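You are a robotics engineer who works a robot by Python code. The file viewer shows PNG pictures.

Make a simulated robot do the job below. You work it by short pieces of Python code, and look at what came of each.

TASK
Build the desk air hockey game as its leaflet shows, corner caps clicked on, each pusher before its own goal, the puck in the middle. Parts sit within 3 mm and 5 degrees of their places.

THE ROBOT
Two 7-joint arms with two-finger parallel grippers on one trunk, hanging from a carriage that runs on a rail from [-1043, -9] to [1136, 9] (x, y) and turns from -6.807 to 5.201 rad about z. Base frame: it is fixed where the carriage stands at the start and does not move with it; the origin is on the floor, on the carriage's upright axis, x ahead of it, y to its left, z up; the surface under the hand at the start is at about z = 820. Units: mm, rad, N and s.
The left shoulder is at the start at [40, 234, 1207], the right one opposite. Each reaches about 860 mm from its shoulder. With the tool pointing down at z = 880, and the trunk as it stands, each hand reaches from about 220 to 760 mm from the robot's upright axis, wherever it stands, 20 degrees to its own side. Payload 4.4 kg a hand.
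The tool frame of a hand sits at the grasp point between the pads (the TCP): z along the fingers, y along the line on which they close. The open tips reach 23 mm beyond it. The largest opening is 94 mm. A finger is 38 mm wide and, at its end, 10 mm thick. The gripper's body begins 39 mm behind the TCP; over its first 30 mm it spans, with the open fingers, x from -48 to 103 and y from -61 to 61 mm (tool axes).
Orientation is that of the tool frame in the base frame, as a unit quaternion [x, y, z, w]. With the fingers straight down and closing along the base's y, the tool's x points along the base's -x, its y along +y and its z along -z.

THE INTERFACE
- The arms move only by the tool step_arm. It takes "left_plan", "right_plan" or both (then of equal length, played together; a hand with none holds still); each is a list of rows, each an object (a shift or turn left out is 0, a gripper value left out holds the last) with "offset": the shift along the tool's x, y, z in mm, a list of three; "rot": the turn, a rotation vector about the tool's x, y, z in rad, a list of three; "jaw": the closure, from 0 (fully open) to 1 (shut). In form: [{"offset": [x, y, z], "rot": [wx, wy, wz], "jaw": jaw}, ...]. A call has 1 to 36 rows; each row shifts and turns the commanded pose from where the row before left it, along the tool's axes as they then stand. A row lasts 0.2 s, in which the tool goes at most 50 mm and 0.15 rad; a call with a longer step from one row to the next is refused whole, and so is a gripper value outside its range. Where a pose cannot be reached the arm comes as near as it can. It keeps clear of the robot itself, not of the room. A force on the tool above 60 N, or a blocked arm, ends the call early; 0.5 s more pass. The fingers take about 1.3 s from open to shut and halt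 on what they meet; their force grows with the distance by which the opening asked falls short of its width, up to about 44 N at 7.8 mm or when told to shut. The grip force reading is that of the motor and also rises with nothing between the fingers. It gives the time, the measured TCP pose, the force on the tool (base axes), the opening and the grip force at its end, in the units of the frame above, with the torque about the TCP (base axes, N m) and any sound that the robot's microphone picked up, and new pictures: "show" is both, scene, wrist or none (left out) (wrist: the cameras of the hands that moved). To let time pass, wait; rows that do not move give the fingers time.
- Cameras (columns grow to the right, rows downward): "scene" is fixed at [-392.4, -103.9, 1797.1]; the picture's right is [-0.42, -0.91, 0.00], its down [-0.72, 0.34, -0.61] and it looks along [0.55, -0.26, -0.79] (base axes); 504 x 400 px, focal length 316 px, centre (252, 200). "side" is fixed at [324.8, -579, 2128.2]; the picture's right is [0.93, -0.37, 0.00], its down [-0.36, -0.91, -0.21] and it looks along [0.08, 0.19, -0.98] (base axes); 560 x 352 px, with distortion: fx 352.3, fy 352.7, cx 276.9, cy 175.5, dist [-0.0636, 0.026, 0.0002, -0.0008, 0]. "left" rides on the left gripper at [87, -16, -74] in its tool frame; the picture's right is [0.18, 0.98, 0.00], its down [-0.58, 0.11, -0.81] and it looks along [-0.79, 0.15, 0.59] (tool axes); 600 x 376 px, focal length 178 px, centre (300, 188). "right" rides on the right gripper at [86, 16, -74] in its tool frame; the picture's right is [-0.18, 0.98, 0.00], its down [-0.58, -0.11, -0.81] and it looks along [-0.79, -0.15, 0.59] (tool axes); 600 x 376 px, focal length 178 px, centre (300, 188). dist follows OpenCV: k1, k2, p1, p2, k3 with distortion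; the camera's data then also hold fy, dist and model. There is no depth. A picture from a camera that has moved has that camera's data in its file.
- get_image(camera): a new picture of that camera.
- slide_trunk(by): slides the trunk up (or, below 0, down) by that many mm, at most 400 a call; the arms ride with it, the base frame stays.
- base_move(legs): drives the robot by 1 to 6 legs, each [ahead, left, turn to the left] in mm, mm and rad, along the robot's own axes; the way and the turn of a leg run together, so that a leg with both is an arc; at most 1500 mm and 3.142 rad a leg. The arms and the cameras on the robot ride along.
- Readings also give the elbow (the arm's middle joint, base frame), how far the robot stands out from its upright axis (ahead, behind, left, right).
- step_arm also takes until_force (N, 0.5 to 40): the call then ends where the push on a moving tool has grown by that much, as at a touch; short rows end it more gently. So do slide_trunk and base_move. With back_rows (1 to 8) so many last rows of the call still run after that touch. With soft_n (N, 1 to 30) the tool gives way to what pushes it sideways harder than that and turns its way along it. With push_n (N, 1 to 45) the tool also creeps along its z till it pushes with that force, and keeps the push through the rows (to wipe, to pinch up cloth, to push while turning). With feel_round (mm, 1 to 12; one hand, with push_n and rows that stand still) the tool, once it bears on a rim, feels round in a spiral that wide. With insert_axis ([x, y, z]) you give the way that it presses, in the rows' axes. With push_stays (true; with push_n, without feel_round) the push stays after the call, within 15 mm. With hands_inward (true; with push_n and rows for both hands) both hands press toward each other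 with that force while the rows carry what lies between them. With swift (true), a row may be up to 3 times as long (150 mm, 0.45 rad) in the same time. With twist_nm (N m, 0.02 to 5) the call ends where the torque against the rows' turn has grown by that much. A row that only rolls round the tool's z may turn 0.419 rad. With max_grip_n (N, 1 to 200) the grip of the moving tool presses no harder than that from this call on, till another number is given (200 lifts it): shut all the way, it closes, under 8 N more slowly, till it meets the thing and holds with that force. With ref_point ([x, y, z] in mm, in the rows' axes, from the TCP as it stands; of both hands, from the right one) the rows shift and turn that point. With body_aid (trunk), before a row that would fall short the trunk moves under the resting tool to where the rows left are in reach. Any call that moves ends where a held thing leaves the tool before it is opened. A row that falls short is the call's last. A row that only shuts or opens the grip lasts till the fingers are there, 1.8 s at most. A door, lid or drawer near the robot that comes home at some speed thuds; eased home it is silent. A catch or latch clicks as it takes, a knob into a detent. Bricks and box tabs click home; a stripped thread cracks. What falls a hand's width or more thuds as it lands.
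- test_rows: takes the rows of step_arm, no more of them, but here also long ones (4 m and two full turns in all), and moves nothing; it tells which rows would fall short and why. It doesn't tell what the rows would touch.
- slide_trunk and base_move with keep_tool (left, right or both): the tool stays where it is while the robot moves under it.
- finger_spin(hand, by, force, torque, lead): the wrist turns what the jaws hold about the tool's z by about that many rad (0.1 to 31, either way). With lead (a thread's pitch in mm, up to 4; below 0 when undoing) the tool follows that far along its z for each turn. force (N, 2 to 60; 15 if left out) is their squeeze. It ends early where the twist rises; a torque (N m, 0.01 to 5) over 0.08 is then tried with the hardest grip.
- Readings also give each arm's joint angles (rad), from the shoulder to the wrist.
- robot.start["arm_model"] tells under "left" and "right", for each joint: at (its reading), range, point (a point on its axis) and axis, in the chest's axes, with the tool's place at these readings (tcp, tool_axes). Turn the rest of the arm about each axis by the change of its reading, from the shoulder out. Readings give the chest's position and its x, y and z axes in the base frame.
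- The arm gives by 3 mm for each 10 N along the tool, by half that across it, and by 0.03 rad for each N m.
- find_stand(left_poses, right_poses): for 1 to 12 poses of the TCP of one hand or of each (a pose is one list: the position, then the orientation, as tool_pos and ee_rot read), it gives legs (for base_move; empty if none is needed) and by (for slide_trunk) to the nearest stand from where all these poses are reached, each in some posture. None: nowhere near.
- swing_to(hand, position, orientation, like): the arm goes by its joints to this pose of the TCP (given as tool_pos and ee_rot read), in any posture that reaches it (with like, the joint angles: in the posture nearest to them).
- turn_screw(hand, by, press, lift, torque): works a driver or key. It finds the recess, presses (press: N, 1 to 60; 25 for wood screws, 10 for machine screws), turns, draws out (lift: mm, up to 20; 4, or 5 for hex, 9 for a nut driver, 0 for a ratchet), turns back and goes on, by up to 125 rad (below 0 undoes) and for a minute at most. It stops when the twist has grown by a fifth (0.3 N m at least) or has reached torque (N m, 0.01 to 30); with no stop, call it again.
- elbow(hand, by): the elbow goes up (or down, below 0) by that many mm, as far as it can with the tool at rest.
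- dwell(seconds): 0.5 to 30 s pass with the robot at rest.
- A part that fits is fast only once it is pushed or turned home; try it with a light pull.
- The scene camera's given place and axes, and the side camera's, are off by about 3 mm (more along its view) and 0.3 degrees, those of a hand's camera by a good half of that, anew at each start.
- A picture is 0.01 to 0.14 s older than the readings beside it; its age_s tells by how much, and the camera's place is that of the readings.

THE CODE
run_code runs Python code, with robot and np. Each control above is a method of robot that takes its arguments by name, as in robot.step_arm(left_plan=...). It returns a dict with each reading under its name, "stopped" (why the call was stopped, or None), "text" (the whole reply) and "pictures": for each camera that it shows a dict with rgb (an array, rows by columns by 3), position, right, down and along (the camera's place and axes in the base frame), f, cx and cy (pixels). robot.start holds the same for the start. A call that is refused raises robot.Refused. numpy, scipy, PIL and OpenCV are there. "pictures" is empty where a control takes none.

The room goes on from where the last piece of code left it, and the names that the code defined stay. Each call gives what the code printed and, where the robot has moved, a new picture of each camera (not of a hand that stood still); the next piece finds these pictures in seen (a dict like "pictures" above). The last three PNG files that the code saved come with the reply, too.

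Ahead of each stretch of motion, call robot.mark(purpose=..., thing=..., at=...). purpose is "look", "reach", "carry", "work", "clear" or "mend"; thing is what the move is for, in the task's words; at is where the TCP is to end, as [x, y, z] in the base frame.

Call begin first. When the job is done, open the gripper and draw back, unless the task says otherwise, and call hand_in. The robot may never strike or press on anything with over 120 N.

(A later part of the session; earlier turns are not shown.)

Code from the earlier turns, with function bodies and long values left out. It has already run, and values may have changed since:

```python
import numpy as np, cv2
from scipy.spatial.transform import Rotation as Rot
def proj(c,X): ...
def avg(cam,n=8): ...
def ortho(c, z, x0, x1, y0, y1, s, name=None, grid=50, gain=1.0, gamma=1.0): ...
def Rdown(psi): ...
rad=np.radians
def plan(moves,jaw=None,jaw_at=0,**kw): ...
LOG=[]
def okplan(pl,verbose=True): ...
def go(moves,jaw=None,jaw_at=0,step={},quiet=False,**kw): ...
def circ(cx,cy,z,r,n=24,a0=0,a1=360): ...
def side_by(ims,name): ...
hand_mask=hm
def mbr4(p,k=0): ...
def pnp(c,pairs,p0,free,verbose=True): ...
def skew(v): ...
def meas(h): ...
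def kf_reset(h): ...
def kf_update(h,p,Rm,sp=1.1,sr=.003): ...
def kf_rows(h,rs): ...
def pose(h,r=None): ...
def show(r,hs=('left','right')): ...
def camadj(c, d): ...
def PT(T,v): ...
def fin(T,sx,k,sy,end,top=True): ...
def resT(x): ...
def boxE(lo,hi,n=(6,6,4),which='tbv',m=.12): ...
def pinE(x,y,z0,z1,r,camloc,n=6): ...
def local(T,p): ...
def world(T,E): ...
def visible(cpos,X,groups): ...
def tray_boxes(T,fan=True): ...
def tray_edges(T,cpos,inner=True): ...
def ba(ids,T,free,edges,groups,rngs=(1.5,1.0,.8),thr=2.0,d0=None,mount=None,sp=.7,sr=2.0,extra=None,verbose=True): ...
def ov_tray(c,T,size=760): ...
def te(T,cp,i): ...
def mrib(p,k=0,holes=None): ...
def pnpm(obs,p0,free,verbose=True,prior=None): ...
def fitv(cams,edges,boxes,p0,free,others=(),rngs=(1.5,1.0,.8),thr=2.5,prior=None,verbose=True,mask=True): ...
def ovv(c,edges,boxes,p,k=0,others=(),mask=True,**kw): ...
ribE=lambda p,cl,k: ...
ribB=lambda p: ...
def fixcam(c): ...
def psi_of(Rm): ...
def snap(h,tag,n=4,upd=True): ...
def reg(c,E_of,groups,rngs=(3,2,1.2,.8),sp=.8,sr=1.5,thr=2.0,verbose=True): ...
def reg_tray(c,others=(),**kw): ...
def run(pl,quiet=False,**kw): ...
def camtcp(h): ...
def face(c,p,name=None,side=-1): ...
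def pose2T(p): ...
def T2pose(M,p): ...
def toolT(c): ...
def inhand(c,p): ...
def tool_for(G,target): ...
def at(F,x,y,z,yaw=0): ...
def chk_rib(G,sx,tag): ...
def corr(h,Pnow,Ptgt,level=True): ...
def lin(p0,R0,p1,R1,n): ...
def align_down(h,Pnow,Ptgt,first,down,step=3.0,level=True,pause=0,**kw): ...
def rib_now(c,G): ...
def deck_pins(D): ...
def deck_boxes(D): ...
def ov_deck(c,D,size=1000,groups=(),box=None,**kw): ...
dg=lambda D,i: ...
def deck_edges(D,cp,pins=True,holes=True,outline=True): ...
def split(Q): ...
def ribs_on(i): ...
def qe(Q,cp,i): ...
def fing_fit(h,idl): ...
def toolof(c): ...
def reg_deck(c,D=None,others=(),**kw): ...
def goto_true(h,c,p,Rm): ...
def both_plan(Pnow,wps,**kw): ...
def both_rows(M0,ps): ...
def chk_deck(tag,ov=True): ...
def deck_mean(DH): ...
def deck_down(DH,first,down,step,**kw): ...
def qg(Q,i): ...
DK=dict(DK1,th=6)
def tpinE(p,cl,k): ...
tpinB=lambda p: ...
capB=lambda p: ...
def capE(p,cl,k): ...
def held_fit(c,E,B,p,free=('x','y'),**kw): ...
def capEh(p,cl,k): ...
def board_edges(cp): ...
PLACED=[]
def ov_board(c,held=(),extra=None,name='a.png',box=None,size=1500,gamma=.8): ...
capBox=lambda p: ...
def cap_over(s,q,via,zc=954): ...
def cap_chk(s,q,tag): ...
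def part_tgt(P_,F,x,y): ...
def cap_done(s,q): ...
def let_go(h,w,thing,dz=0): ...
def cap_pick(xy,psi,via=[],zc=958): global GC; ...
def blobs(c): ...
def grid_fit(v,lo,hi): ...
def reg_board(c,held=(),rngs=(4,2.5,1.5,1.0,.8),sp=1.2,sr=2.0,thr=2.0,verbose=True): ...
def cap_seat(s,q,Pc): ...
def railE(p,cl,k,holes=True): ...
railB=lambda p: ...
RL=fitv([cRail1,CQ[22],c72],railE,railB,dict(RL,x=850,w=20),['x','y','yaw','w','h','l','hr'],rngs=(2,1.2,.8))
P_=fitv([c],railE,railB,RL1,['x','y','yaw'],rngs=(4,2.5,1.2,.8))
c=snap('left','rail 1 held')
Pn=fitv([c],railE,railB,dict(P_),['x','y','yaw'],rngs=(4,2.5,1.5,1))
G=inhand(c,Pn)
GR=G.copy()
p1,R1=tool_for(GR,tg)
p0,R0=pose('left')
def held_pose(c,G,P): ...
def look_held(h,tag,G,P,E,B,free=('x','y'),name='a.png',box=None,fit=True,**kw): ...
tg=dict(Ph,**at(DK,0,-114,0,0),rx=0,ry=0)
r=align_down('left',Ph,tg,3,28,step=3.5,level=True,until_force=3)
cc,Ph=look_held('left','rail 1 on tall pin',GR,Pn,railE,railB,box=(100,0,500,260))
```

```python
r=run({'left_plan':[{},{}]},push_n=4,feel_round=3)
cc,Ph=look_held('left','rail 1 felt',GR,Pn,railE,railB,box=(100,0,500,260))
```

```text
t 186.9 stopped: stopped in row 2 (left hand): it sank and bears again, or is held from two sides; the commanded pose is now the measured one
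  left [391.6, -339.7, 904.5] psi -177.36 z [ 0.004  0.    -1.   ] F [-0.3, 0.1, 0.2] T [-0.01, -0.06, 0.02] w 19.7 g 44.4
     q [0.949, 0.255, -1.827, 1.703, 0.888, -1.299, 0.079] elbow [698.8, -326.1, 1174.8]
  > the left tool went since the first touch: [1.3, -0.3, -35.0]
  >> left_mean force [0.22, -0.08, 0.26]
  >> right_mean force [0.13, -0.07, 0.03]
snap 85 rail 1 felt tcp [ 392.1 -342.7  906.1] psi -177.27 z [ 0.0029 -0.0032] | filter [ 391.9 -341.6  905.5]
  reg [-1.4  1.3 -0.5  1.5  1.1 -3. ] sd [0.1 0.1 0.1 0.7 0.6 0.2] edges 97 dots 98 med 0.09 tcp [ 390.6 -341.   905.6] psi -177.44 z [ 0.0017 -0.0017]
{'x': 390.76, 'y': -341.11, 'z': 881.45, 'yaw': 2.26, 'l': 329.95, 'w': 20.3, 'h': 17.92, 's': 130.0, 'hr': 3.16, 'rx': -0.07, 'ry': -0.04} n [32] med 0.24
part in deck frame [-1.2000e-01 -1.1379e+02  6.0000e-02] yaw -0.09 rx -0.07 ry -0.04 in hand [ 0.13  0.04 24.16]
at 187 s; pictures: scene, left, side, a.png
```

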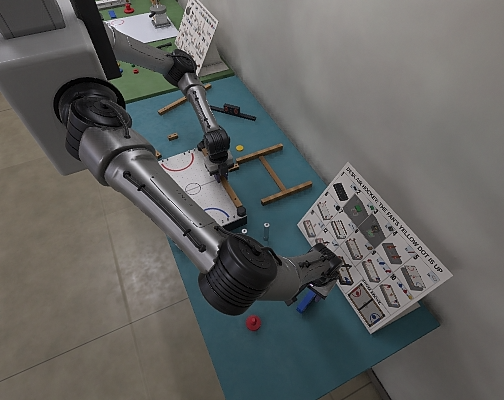

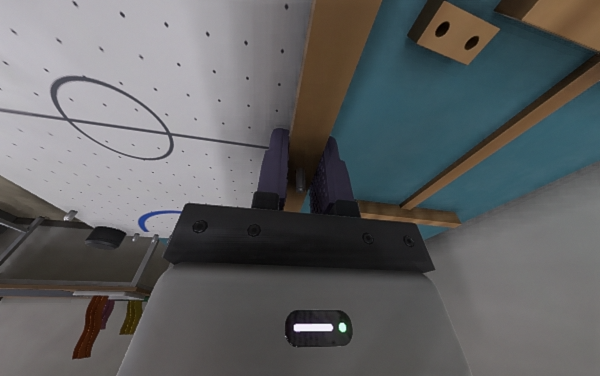

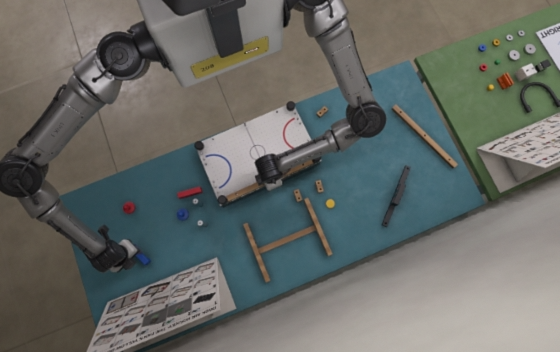

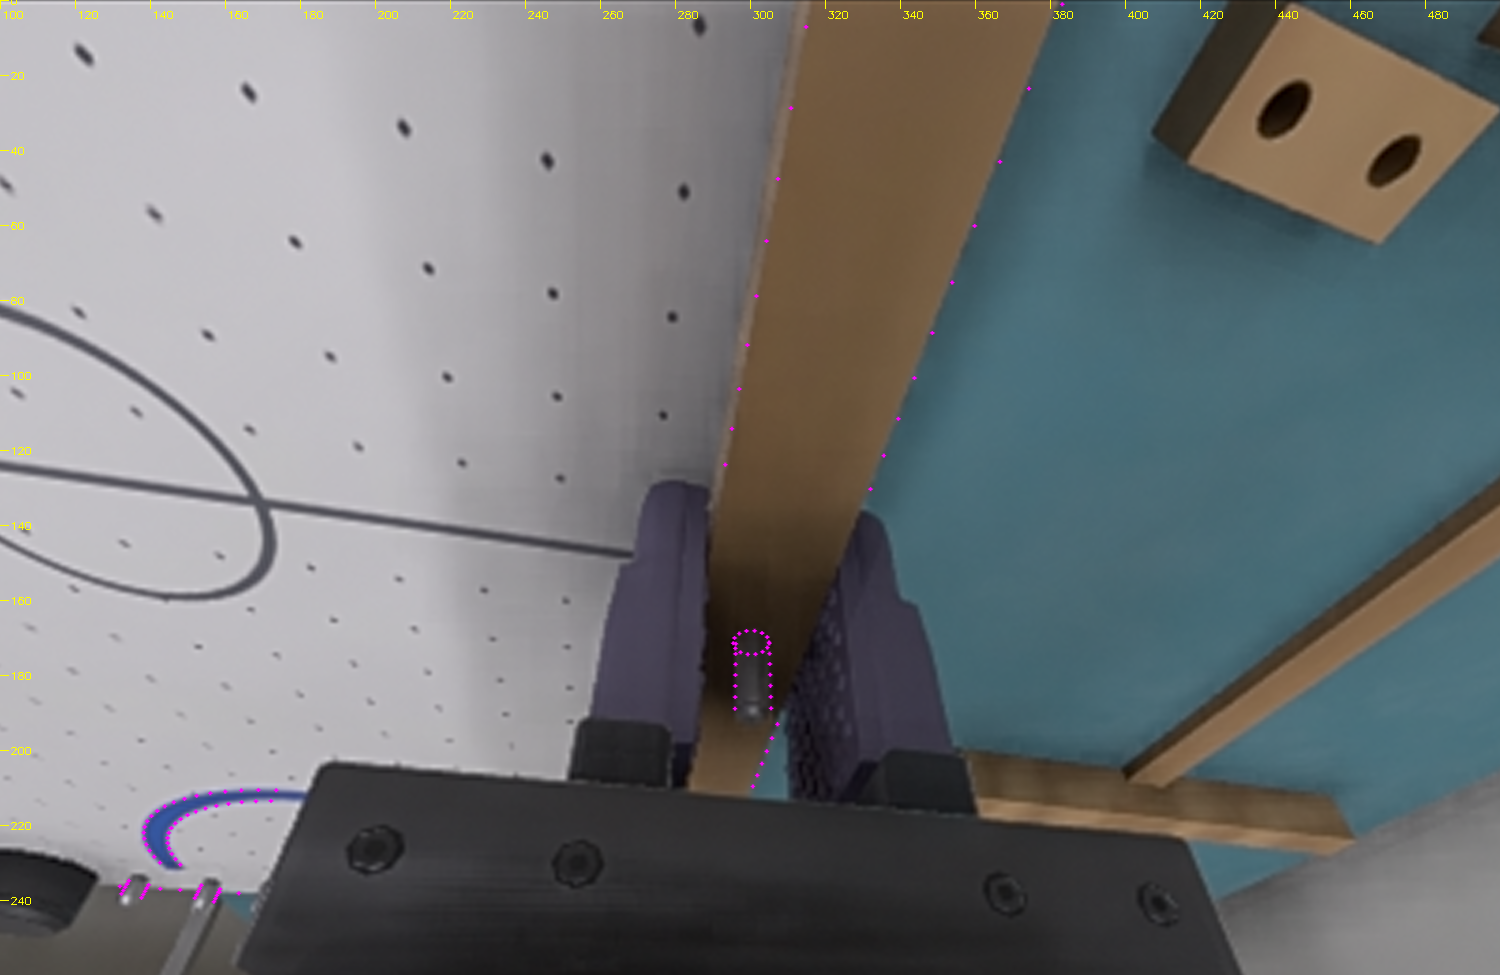

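```python
RAIL1=dict(Ph);PLACED.append((RAIL1,railB(RAIL1)));DK['tp']=36
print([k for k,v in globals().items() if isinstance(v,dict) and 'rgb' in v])
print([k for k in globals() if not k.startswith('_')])
cd=avg('side',8)
ims=[ortho(cd,838,880,1160,-600,-150,2),ortho(fixcam(LOG[55]),838,880,1160,-600,-150,2),ortho(fixcam(LOG[81]),838,880,1160,-600,-150,2)]
side_by(ims,'a.png')
```

```text
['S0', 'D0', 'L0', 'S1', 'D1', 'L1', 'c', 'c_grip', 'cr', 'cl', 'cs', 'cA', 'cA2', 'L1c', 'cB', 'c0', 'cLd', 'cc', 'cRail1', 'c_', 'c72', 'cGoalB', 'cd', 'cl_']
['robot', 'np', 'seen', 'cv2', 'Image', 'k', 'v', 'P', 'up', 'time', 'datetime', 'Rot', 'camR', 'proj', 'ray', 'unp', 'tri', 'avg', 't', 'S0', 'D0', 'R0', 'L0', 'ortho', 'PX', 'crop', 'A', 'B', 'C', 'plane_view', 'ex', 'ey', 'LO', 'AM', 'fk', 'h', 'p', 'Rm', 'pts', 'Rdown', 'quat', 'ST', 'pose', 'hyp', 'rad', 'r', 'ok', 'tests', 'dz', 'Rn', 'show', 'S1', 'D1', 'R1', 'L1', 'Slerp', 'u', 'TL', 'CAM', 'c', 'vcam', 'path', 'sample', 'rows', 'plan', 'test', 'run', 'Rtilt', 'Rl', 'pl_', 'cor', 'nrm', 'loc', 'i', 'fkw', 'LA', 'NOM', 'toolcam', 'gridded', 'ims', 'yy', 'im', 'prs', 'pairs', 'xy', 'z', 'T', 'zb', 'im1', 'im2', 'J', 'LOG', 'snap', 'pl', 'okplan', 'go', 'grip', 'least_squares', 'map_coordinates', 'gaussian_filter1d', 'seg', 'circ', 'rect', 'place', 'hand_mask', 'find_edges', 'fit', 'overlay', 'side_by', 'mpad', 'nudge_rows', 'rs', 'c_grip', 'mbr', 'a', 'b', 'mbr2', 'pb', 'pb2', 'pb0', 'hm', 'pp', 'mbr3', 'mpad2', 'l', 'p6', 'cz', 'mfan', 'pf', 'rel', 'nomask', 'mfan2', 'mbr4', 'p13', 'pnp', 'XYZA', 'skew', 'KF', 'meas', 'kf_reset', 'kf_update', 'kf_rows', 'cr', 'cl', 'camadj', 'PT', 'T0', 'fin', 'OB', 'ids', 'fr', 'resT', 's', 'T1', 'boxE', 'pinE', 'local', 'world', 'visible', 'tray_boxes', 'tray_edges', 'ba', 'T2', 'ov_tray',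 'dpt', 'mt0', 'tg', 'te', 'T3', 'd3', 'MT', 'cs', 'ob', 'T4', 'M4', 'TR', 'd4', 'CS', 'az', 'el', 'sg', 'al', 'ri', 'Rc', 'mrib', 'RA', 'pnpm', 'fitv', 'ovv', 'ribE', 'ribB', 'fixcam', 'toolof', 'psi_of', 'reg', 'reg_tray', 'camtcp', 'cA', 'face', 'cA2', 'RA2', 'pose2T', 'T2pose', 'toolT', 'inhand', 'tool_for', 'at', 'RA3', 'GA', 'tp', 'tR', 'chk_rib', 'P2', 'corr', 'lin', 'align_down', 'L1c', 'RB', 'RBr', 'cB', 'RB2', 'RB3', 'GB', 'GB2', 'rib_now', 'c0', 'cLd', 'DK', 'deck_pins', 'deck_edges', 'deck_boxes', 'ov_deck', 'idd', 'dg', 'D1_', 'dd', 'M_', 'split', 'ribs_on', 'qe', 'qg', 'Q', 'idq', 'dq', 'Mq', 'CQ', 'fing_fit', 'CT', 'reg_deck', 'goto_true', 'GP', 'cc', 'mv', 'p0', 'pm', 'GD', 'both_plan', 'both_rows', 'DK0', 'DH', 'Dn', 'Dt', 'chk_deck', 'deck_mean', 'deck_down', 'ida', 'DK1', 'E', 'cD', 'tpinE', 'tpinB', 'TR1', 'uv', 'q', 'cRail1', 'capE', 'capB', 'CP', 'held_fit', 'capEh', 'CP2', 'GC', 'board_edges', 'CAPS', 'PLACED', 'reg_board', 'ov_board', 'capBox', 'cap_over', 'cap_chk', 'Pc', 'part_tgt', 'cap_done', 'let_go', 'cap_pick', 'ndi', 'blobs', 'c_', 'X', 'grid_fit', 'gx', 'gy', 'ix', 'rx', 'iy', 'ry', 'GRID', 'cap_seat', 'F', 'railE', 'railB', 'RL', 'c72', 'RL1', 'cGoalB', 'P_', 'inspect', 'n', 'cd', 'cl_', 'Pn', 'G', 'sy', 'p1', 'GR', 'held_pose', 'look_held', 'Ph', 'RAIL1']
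at 187 s; pictures: a.png
```

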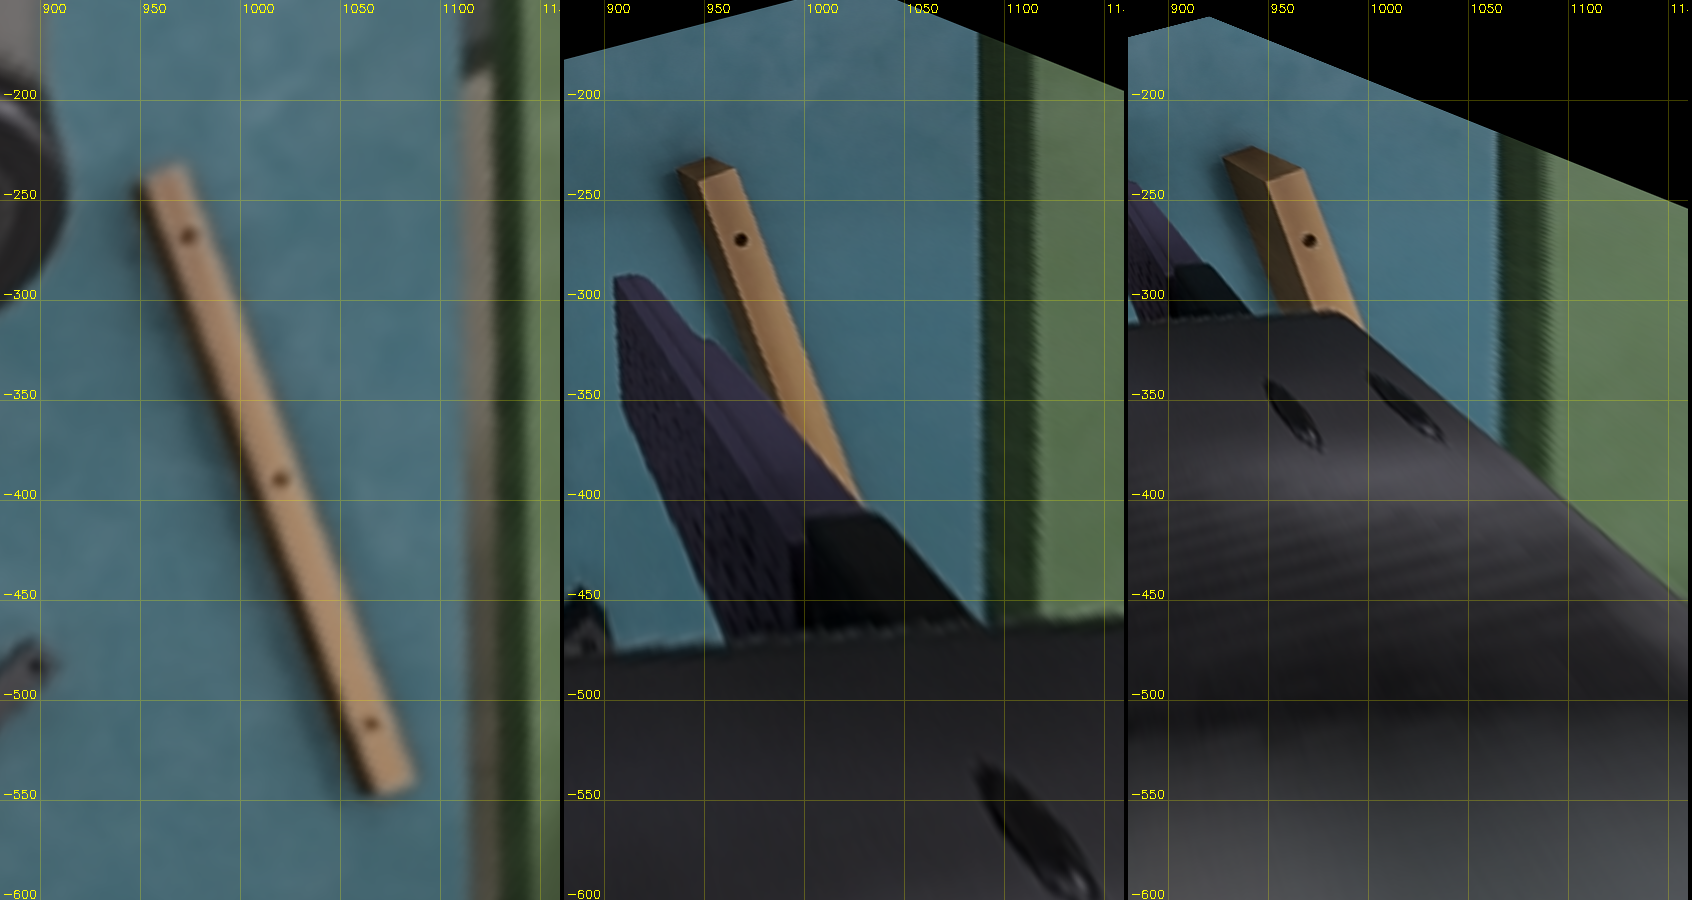

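```python
let_go('left',40,'long rail')
p0,R0=pose('left');R1=Rdown(rad(-69.4));p1=np.array([1015.2,-391.7,847])
robot.mark(purpose='reach',thing='second long rail',at=p1.tolist())
r=go({'left':[(p0+[0,0,62],None),((600,-350,965),Rdown(rad(-140))),((1010,-390,925),R1),(p1,R1)]},blend=30)
c=snap('left','at rail 2')
P2_=fitv([c],railE,railB,dict(RL,x=1015.2,y=-391.7,yaw=110.6),['x','y','yaw'],rngs=(6,4,2.5,1.5,1))
G=inhand(c,P2_);print(G[:3,3],T2pose(G,{}))
ovv(c,railE,railB,P2_,name='a.png',size=1000)
```

```text
t 191.9 stopped: None
  left [1012.5, -388.5, 844.1] psi -69.64 z [-0.004 -0.002 -1.   ] F [0.2, 0.8, -0.8] T [-0.03, 0.01, 0.0] w 39.8 g 0.0
     q [0.703, 1.037, -1.468, 0.913, 1.651, -0.792, 0.15] elbow [937.6, -166.7, 1232.4]
  off aim left [-2.7  3.2 -2.9] [-0.12  0.22 -0.24]
snap 86 at rail 2 tcp [1011.5 -389.7  844.9] psi -69.53 z [-0.0053 -0.0036] | filter [1013.  -390.   844.8]
{'x': 1013.69, 'y': -392.2, 'z': 820.0, 'yaw': 110.59, 'l': 329.95, 'w': 20.3, 'h': 17.92, 's': 130.0, 'hr': 3.16} n [55] med 0.18
[-3.09117549  1.35211156 24.85915631] {'x': np.float64(-3.091175494199206), 'y': np.float64(1.3521115602769669), 'z': np.float64(24.859156308148158), 'rx': np.float64(179.64391253953605), 'ry': np.float64(0.0854645024034173), 'yaw': np.float64(-0.12271405690643235)}
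at 192 s; pictures: scene, left, side, a.png
```

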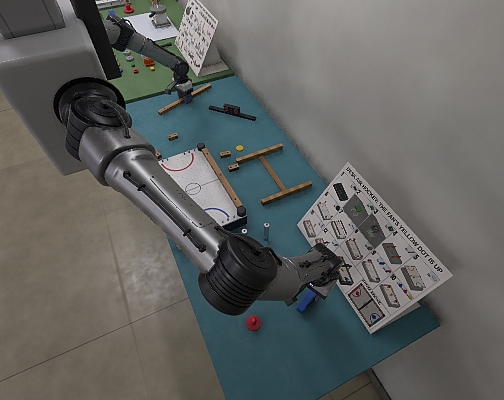

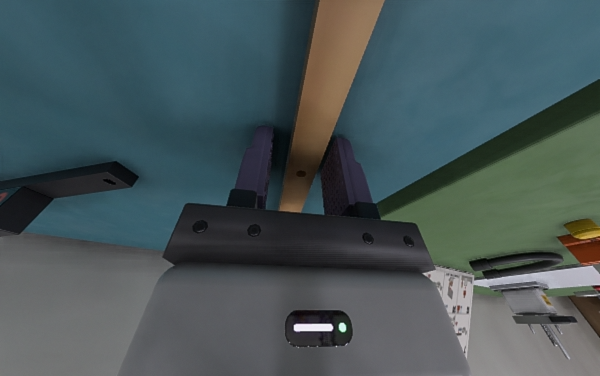

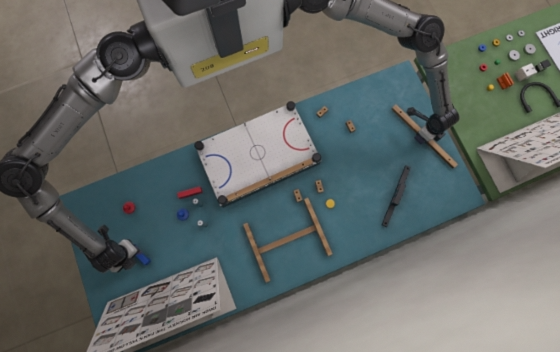

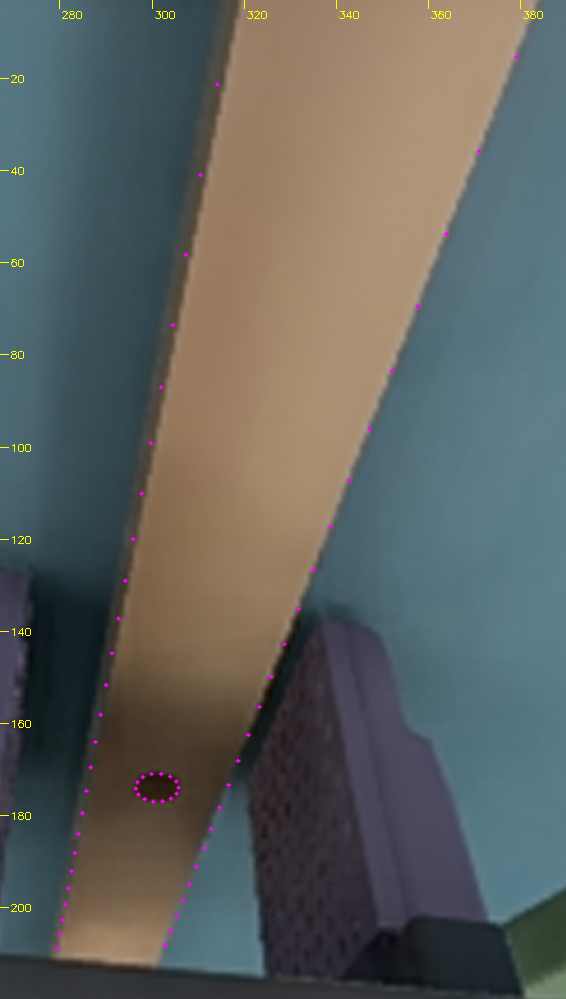

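```python
r=run({'left_plan':[{'jaw':1.0}]})
c=snap('left','rail 2 held')
Pn=fitv([c],railE,railB,dict(P2_),['x','y','yaw'],rngs=(4,2.5,1.5,1))
GR=inhand(c,Pn);print(GR[:3,3],T2pose(GR,{}))
assert abs(GR[1,3])<1.2 and 17<r['left_grip_width']<22
tg=dict(Pn,**at(DK,0,114,45,0));p1,R1=tool_for(GR,tg);p0,R0=pose('left')
robot.mark(purpose='carry',thing='second long rail',at=PT(DK,(0,114,24.5)).round(1).tolist())
r=go({'left':[(p0+[-5,5,70],None),((p0[0]-130,p0[1]+70,p1[2]+8),Rdown(rad(-95))),(p1+[70,-5,8],Rdown(rad(-172))),(p1,R1)]})
cc,Ph=look_held('left','rail 2 over pins',GR,Pn,railE,railB,box=(100,0,500,260))
```

```text
t 192.9 stopped: None
  left [1012.8, -388.4, 844.3] psi -69.64 z [-0.003 -0.    -1.   ] F [0.1, 0.3, 0.4] T [-0.01, -0.01, 0.0] w 19.6 g 44.0
     q [0.703, 1.038, -1.468, 0.915, 1.649, -0.792, 0.152] elbow [933.8, -164.5, 1237.0]
  >> left_mean force [0.15, 0.03, 0.04]
  >> right_mean force [-0.02, 0.17, -0.02]
  off aim left [-0.2  1.6 -0.5] [ 0.03 -0.01 -0.24]
snap 87 rail 2 held tcp [1011.8 -389.6  845. ] psi -69.54 z [-0.0044 -0.0036] | filter [1012.7 -389.7  844.8]
{'x': 1012.54, 'y': -392.36, 'z': 820.0, 'yaw': 110.4, 'l': 329.95, 'w': 20.3, 'h': 17.92, 's': 130.0, 'hr': 3.16} n [34] med 0.11
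[-2.79291514 -0.16631041 25.01465837] {'x': np.float64(-2.792915137304135), 'y': np.float64(-0.16631041363655186), 'z': np.float64(25.014658374827945), 'rx': np.float64(179.68972882192028), 'ry': np.float64(0.10744393763847086), 'yaw': np.float64(0.05563783808306301)}
t 197.2 stopped: None
  left [384.6, -112.9, 953.3] psi -177.25 z [ 0.004  0.012 -1.   ] F [0.4, 0.0, -1.1] T [0.01, 0.0, -0.03] w 19.6 g 43.8
     q [0.628, 0.223, -1.902, 2.185, 0.539, -1.728, 0.492] elbow [682.5, -240.4, 1090.8]
  off aim left [0.2 0.8 1.9] [ 0.39 -0.34  0.34]
snap 88 rail 2 over pins tcp [ 386.  -112.8  953.2] psi -177.24 z [0.0038 0.0116] | filter [ 385.  -113.3  952.6]
  reg [-0.8 -0.7  0.6 -0.9  1.6 -1.5] sd [0.1 0.1 0.2 0.9 0.8 0.4] edges 47 dots 101 med 0.07 tcp [ 385.1 -113.4  953.9] psi -177.32 z [0.0022 0.0107]
{'x': 382.4, 'y': -112.92, 'z': 928.92, 'yaw': 2.62, 'l': 329.95, 'w': 20.3, 'h': 17.92, 's': 130.0, 'hr': 3.16, 'rx': 0.3, 'ry': -0.26} n [31] med 0.15
part in deck frame [  0.88 114.54  47.52] yaw 0.27 rx 0.30 ry -0.26 in hand [-2.75 -0.33 25.02]
at 197 s; pictures: scene, left, side, a.png
```

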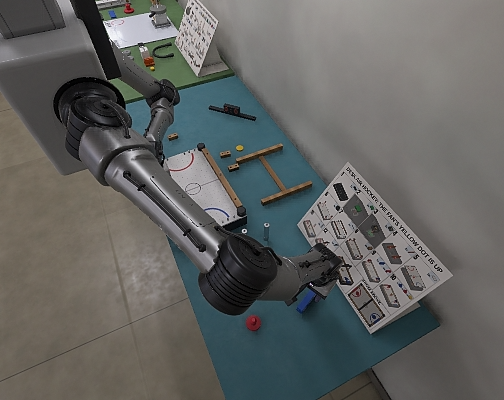

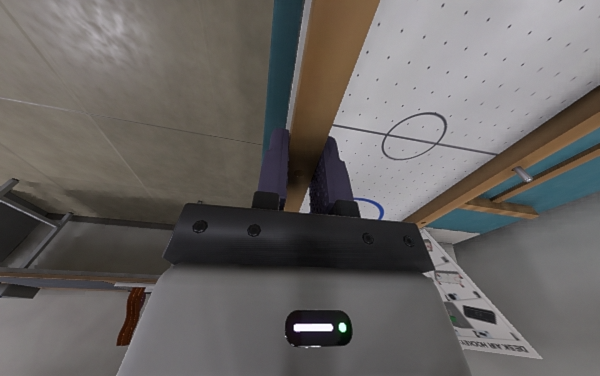

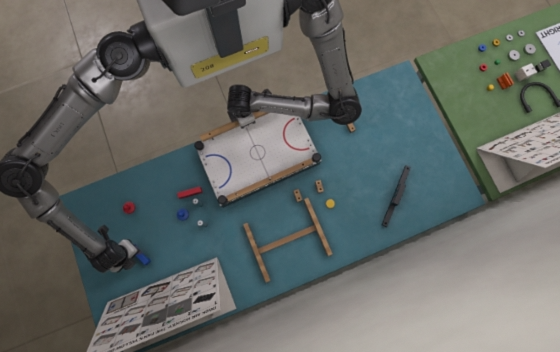

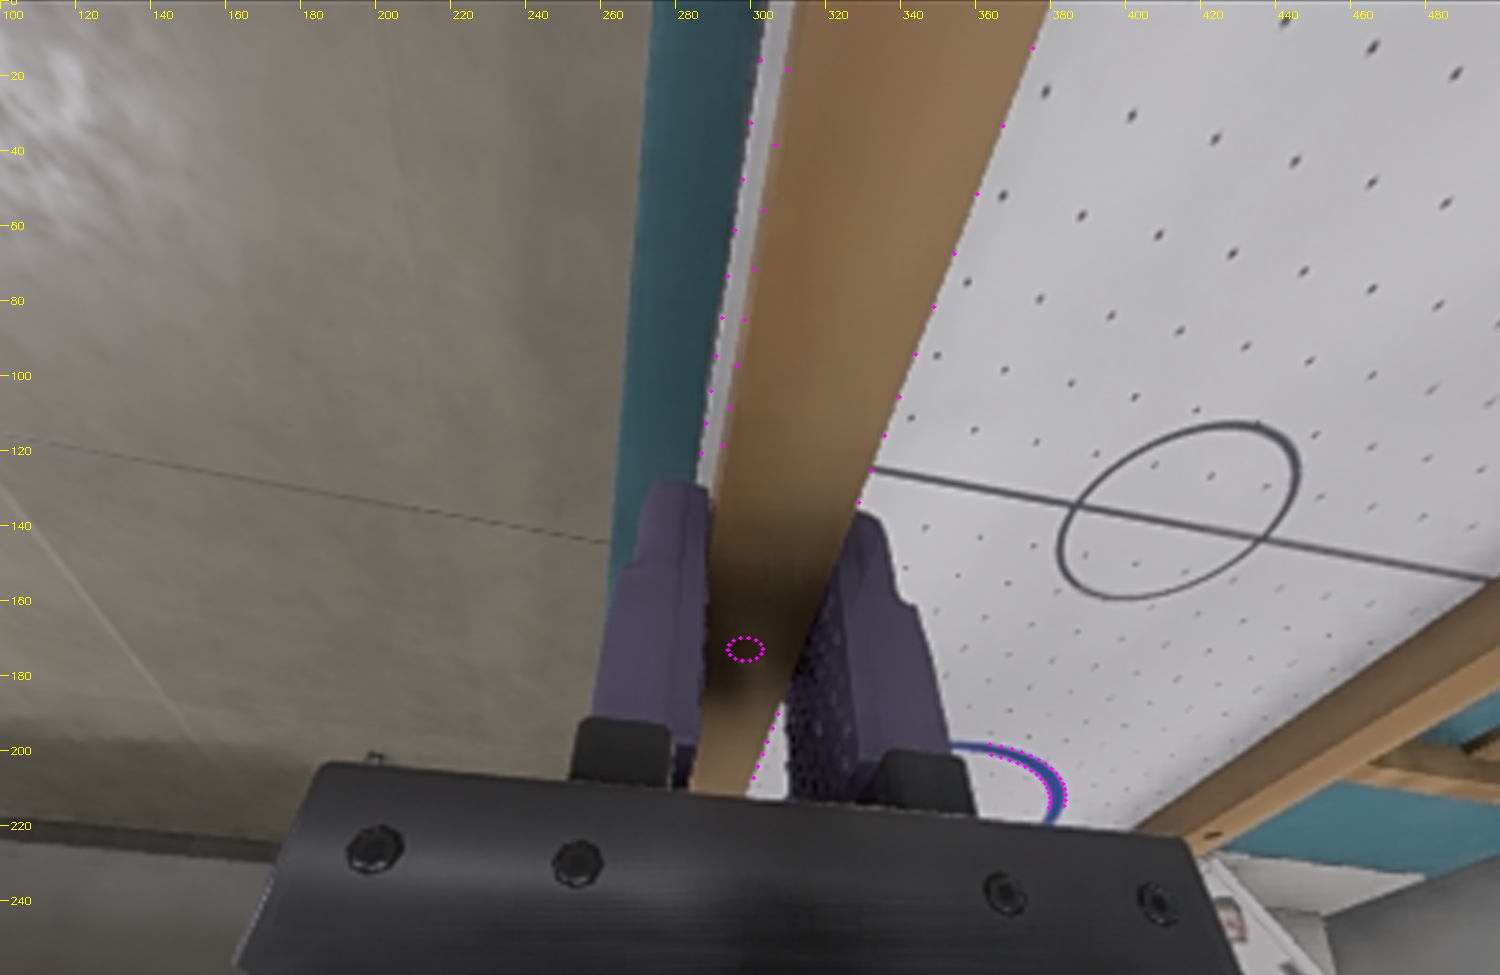

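```python
GR[1,3]=0.05;GR[:3,:3]=Rot.from_euler('xyz',[180,0.08,0.3],degrees=True).as_matrix()
Ph=held_pose(cc,GR,Pn);print(local(DK,[Ph['x'],Ph['y'],Ph['z']]),Ph['yaw']-DK['yaw'],Ph['rx'],Ph['ry'])
tg=dict(Ph,**at(DK,0,114,0,0),rx=0,ry=0)
r=align_down('left',Ph,tg,6,45,step=4,level=True,until_force=3.5)
cc,Ph=look_held('left','rail 2 down',GR,Pn,railE,railB,box=(100,0,500,260),fit=False)
```

```text
[  0.8380614  114.16213419  47.52201562] 0.028139830411167743 0.6073552133658218 -0.23259627062030286
shift [-0.74  0.06 -6.01] turn [-0.62  0.21 -0.03]
t 198.8 stopped: stopped in row 5 (left hand): the force on the tool changed by as much as was asked; the commanded pose now lies on the row's line, as far along as the tool got
  left [383.9, -116.3, 941.6] psi -177.48 z [-0.004 -0.    -1.   ] F [0.0, -0.4, 0.3] T [0.0, 0.0, -0.01] w 19.6 g 43.8
     q [0.625, 0.23, -1.916, 2.157, 0.513, -1.695, 0.476] elbow [687.0, -237.6, 1087.8]
snap 89 rail 2 down tcp [ 383.5 -115.7  941.5] psi -177.48 z [-0.0041  0.0007] | filter [ 383.7 -115.9  941.5]
  reg [ 1.7  0.1  0.8 -1.3  0.5 -1.5] sd [0.1 0.1 0.2 0.9 0.7 0.4] edges 41 dots 105 med 0.09 tcp [ 385.1 -115.6  942.3] psi -177.57 z [-0.0046 -0.0006]
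part in deck frame [  0.57 111.73  35.92] yaw -0.22 rx -0.02 ry 0.19 in hand [-2.79  0.05 25.01]
at 199 s; pictures: scene, left, side, a.png
```

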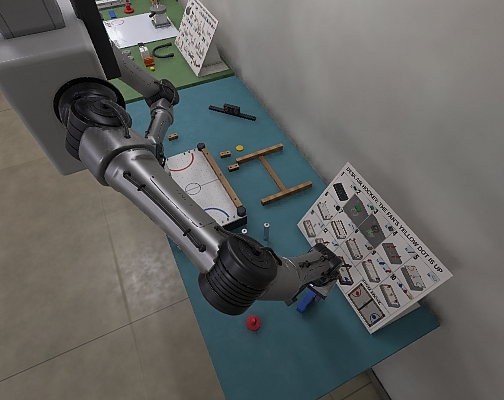

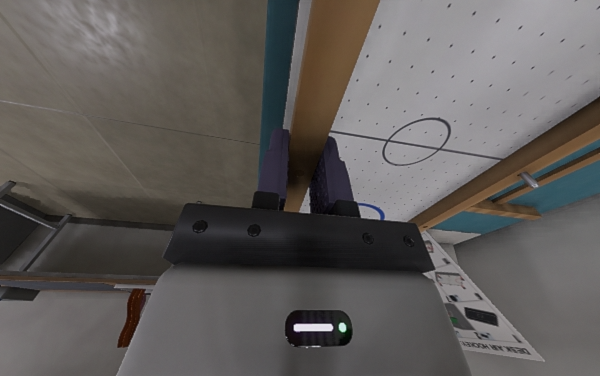

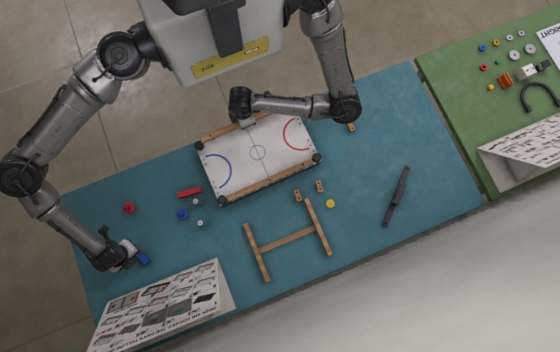

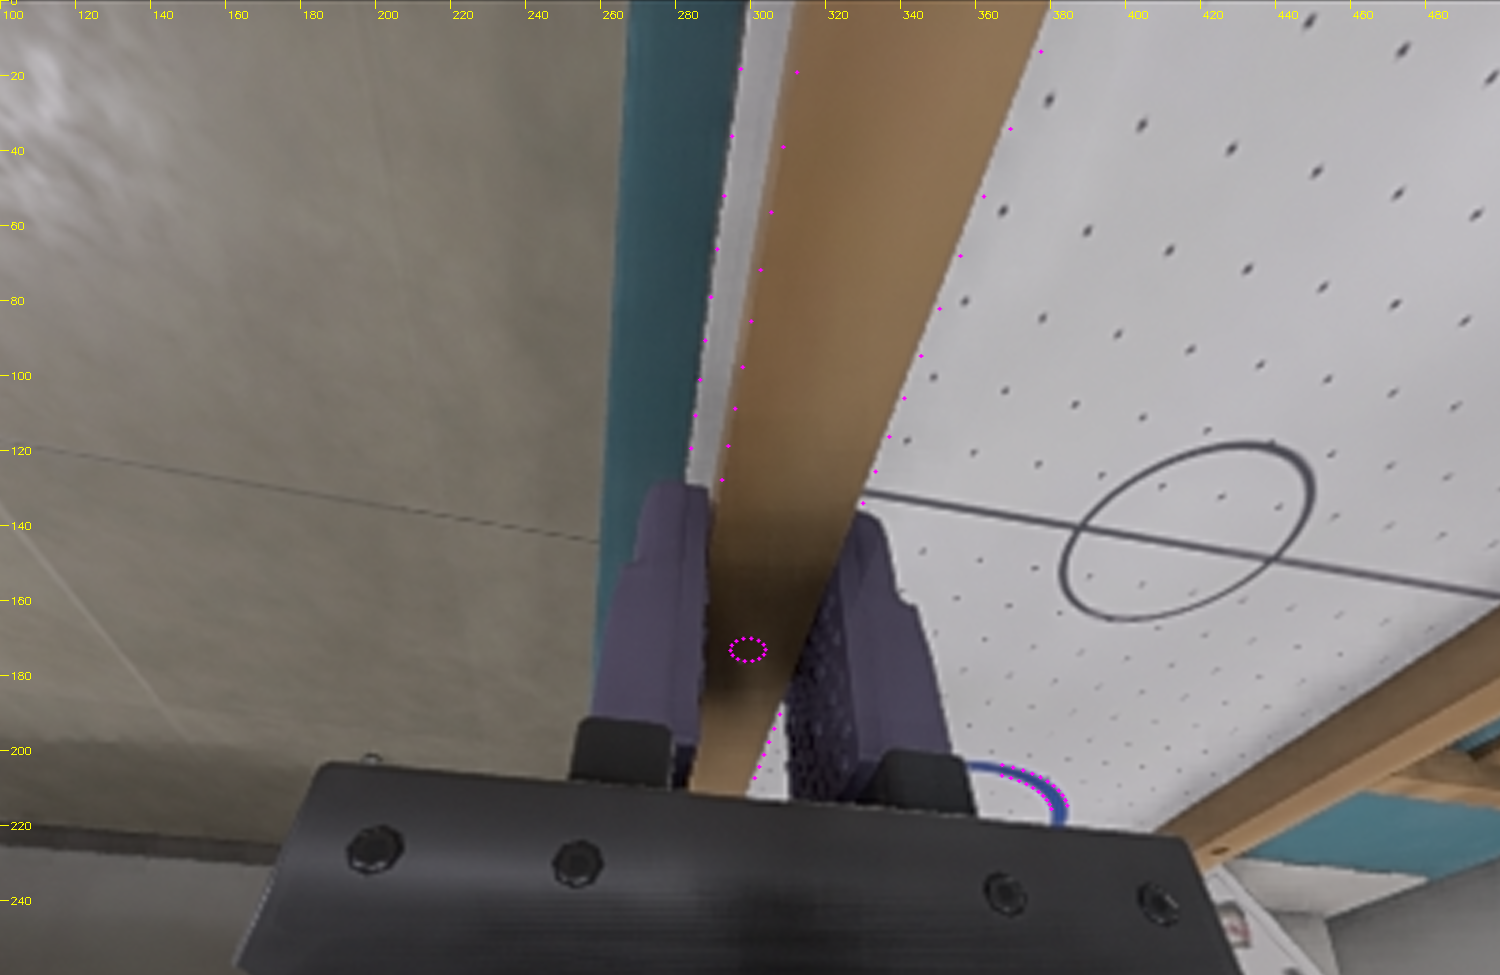

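```python
r=run({'left_plan':[{},{}]},push_n=4,feel_round=3)
cc,Ph=look_held('left','rail 2 felt',GR,Pn,railE,railB,box=(100,0,500,260),fit=False)
```

```text
t 207.1 stopped: stopped in row 2 (left hand): it sank and bears again, or is held from two sides; the commanded pose is now the measured one
  left [384.9, -113.2, 906.5] psi -177.48 z [ 0.  0. -1.] F [0.2, 0.0, -0.6] T [0.01, 0.03, 0.01] w 19.6 g 44.4
     q [0.595, 0.239, -1.943, 2.063, 0.469, -1.609, 0.445] elbow [690.2, -228.2, 1084.2]
  > the left tool went since the first touch: [0.5, 1.9, -35.0]
  >> left_mean force [0.16, 0.33, 0.42]
  >> right_mean force [0.05, 0.07, 0.04]
snap 90 rail 2 felt tcp [ 385.7 -114.1  907.7] psi -177.40 z [-0.0024 -0.0007] | filter [ 385.4 -113.8  907.2]
  reg [ 0.2  0.5 -0.1  0.5 -0.9 -4.3] sd [0.1 0.1 0.1 0.7 0.8 0.3] edges 22 dots 90 med 0.10 tcp [ 385.8 -113.2  907.4] psi -177.64 z [-0.0015 -0.0001]
part in deck frame [  1.46 114.07   1.02] yaw -0.29 rx -0.00 ry 0.01 in hand [-2.79  0.05 25.01]
at 207 s; pictures: scene, left, side, a.png
```

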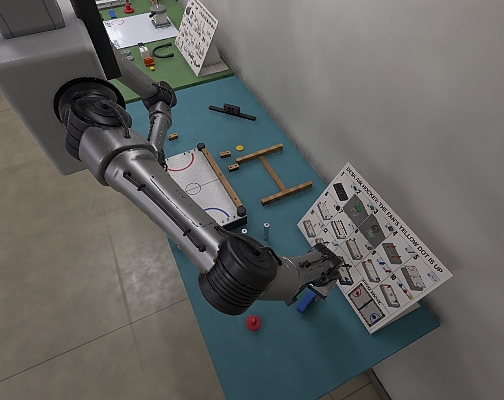

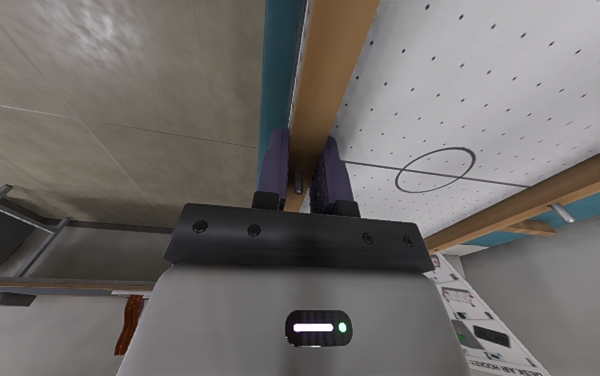

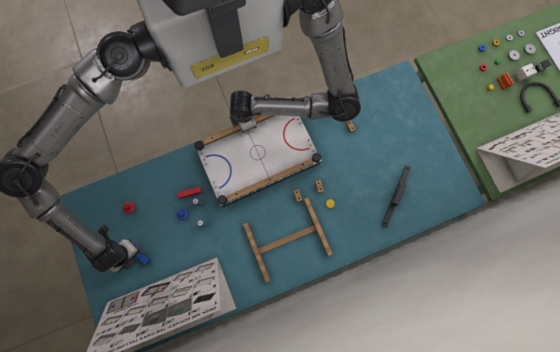

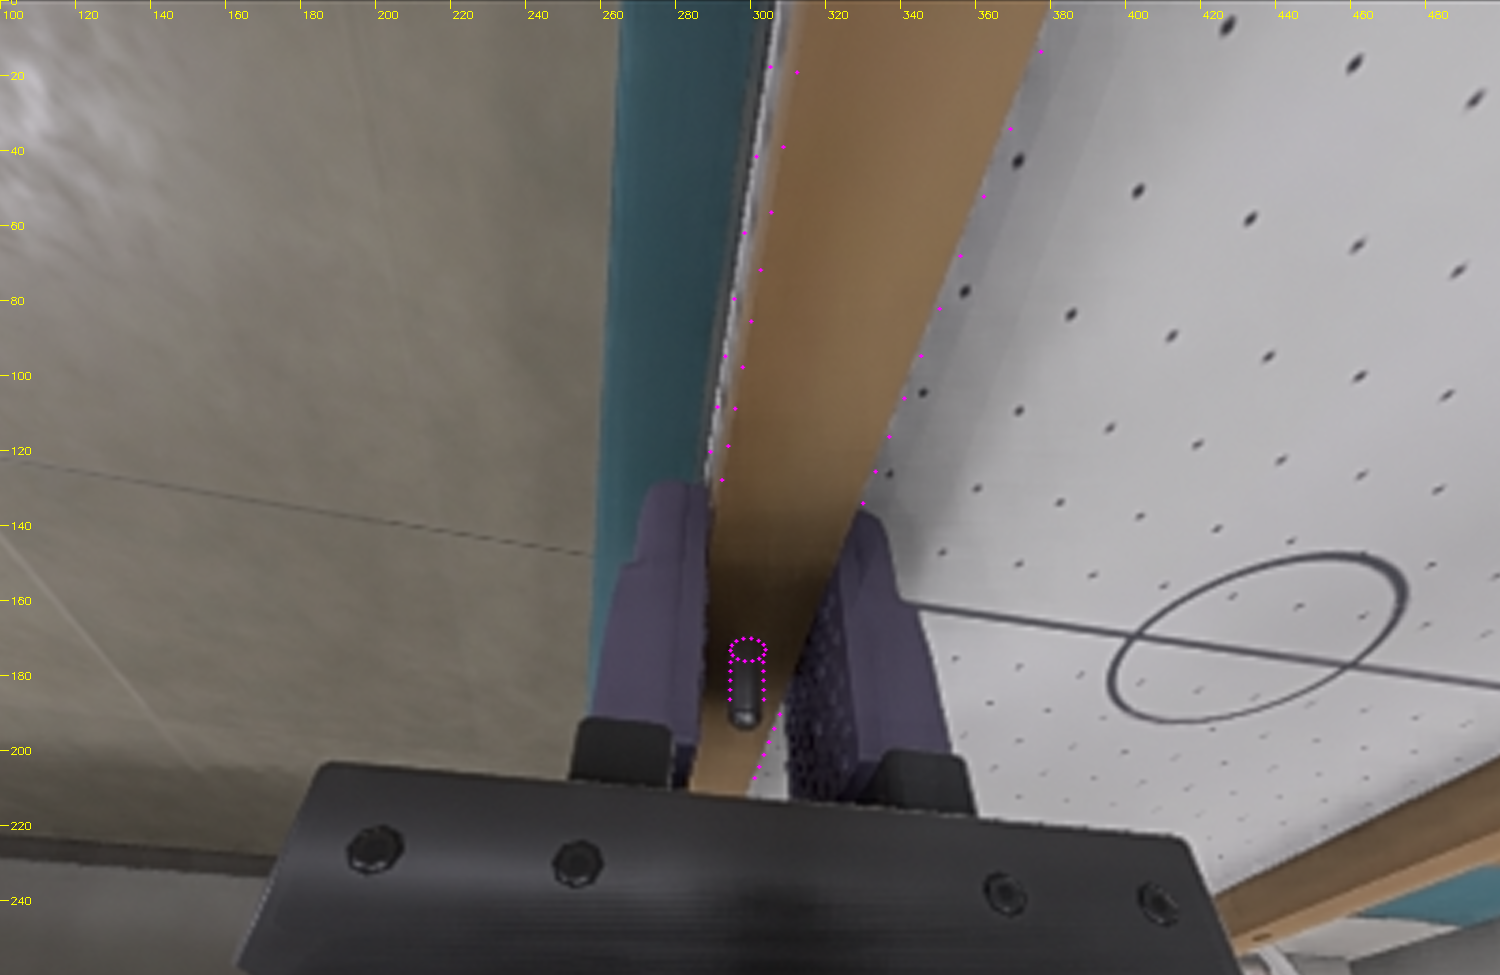

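```python
RAIL2=dict(RL,**at(DK,0,114,0,0));PLACED.append((RAIL2,railB(RAIL2)))
cd=avg('side',8)
def vis(X):
    for i,c in enumerate(LOG):
        if 'hand' not in c or 'tR' not in c: continue
        f=fixcam(c);uv=proj(f,np.array([X],float))
        if np.isfinite(uv).all() and 12<uv[0,0]<588 and 12<uv[0,1]<364 and hand_mask(f,uv)[0]:
            yield i,c['hand'][0],int(np.linalg.norm(f['position']-X))
for X in [(685,-152,838),(763,-249,838),(468,-421,838),(558,-419,838),(568,-497,826),(812,-562,850)]:
    print(X,sorted(vis(X),key=lambda a:a[2])[:12])
ortho(cd,838,420,820,-540,-90,2.5,'a.png')
```

```text
(685, -152, 838) [(73, 'r', 224), (74, 'r', 224), (72, 'r', 234), (27, 'l', 258), (28, 'l', 258), (26, 'l', 260), (25, 'l', 272), (0, 'l', 439), (43, 'r', 717), (39, 'r', 718), (41, 'r', 719), (45, 'r', 728)]
(763, -249, 838) [(82, 'l', 127), (81, 'l', 128), (24, 'l', 139), (23, 'l', 140), (55, 'l', 197), (73, 'r', 327), (74, 'r', 328), (29, 'l', 333), (72, 'r', 334), (27, 'l', 345), (28, 'l', 345), (26, 'l', 346)]
(468, -421, 838) [(85, 'l', 172), (84, 'l', 201), (83, 'l', 211), (40, 'l', 240), (42, 'l', 240), (38, 'l', 245), (67, 'r', 260), (68, 'r', 260), (69, 'r', 260), (66, 'r', 261), (64, 'r', 269), (65, 'r', 269)]
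(558, -419, 838) [(40, 'l', 184), (42, 'l', 185), (38, 'l', 191), (35, 'l', 223), (36, 'l', 223), (44, 'l', 225), (67, 'r', 231), (68, 'r', 231), (69, 'r', 231), (66, 'r', 232), (64, 'r', 241), (65, 'r', 241)]
(568, -497, 826) [(40, 'l', 150), (42, 'l', 150), (38, 'l', 159), (35, 'l', 200), (36, 'l', 200), (44, 'l', 202), (67, 'r', 300), (68, 'r', 300), (69, 'r', 300), (66, 'r', 301), (64, 'r', 309), (65, 'r', 309)]
(812, -562, 850) [(30, 'l', 198), (31, 'l', 198), (67, 'r', 412), (68, 'r', 412), (69, 'r', 412), (66, 'r', 413), (64, 'r', 417), (65, 'r', 417), (19, 'r', 600), (20, 'r', 600), (8, 'r', 601), (10, 'r', 601)]
at 207 s; pictures: a.png
```

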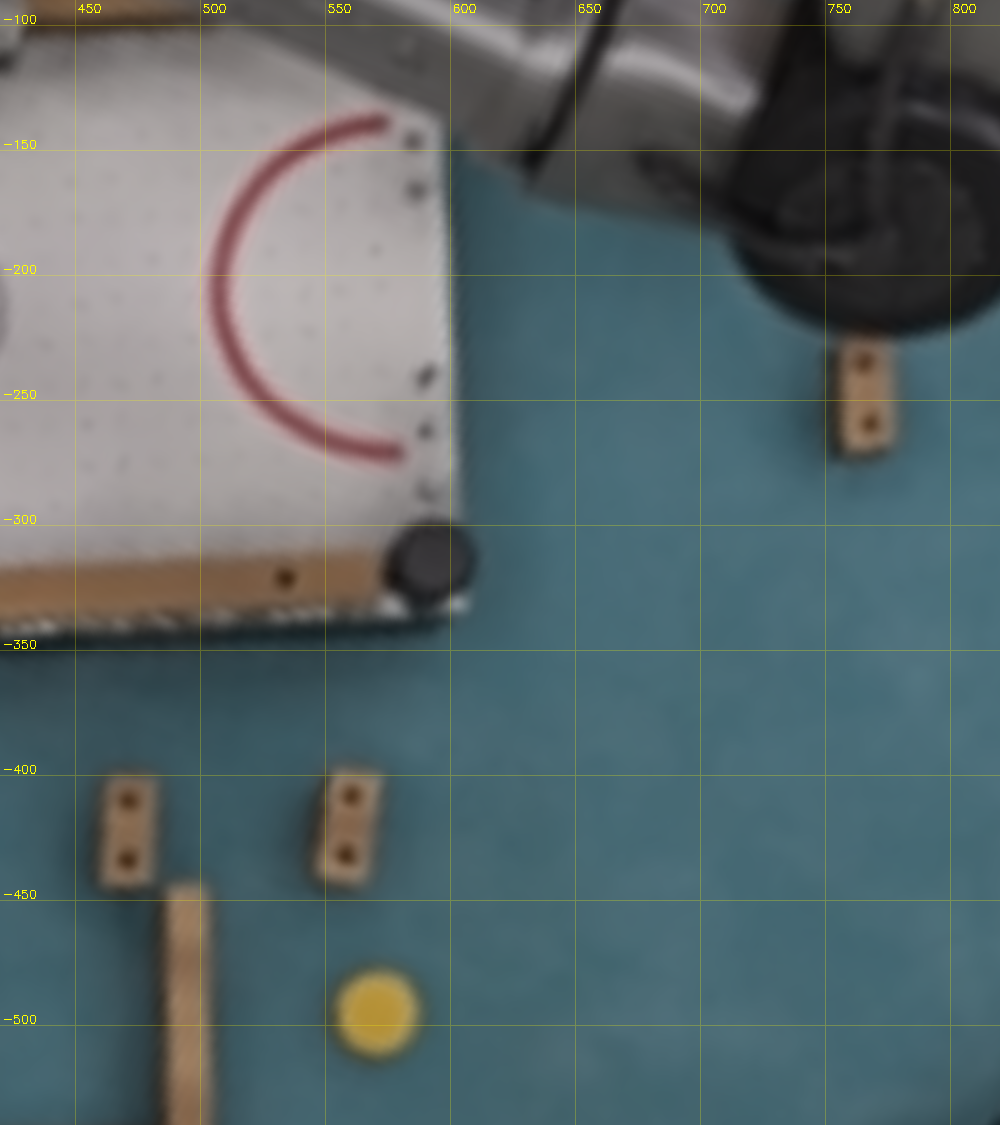

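```python
def blkE(p,cl,k):
    l,w,h=p['l']/2,p['w']/2,p['h'];E=[boxE([-l,-w,0],[l,w,h],(12,6,5),'tv',.1)]
    E+=[circ(x,0,h,p['hr'],14) for x in(-p['s'],p['s'])];return np.vstack(E)
blkB=railB
BL=dict(x=763,y=-249,z=820,yaw=95,l=44,w=20,h=18,s=12,hr=3.5)
F_=lambda i:fixcam(LOG[i])
ims=[ortho(F_(i),838,x-40,x+40,y-40,y+40,4.5,grid=20) for i,x,y in[(73,685,-152),(27,685,-152),(82,763,-249),(24,763,-249)]]
side_by(ims,'a.png')
ims=[ortho(F_(i),838,x-40,x+40,y-40,y+40,4.5,grid=20) for i,x,y in[(85,468,-421),(40,468,-421),(40,558,-419),(67,558,-419)]]
side_by(ims,'b.png')
```

```text
at 207 s; pictures: a.png, b.png
```

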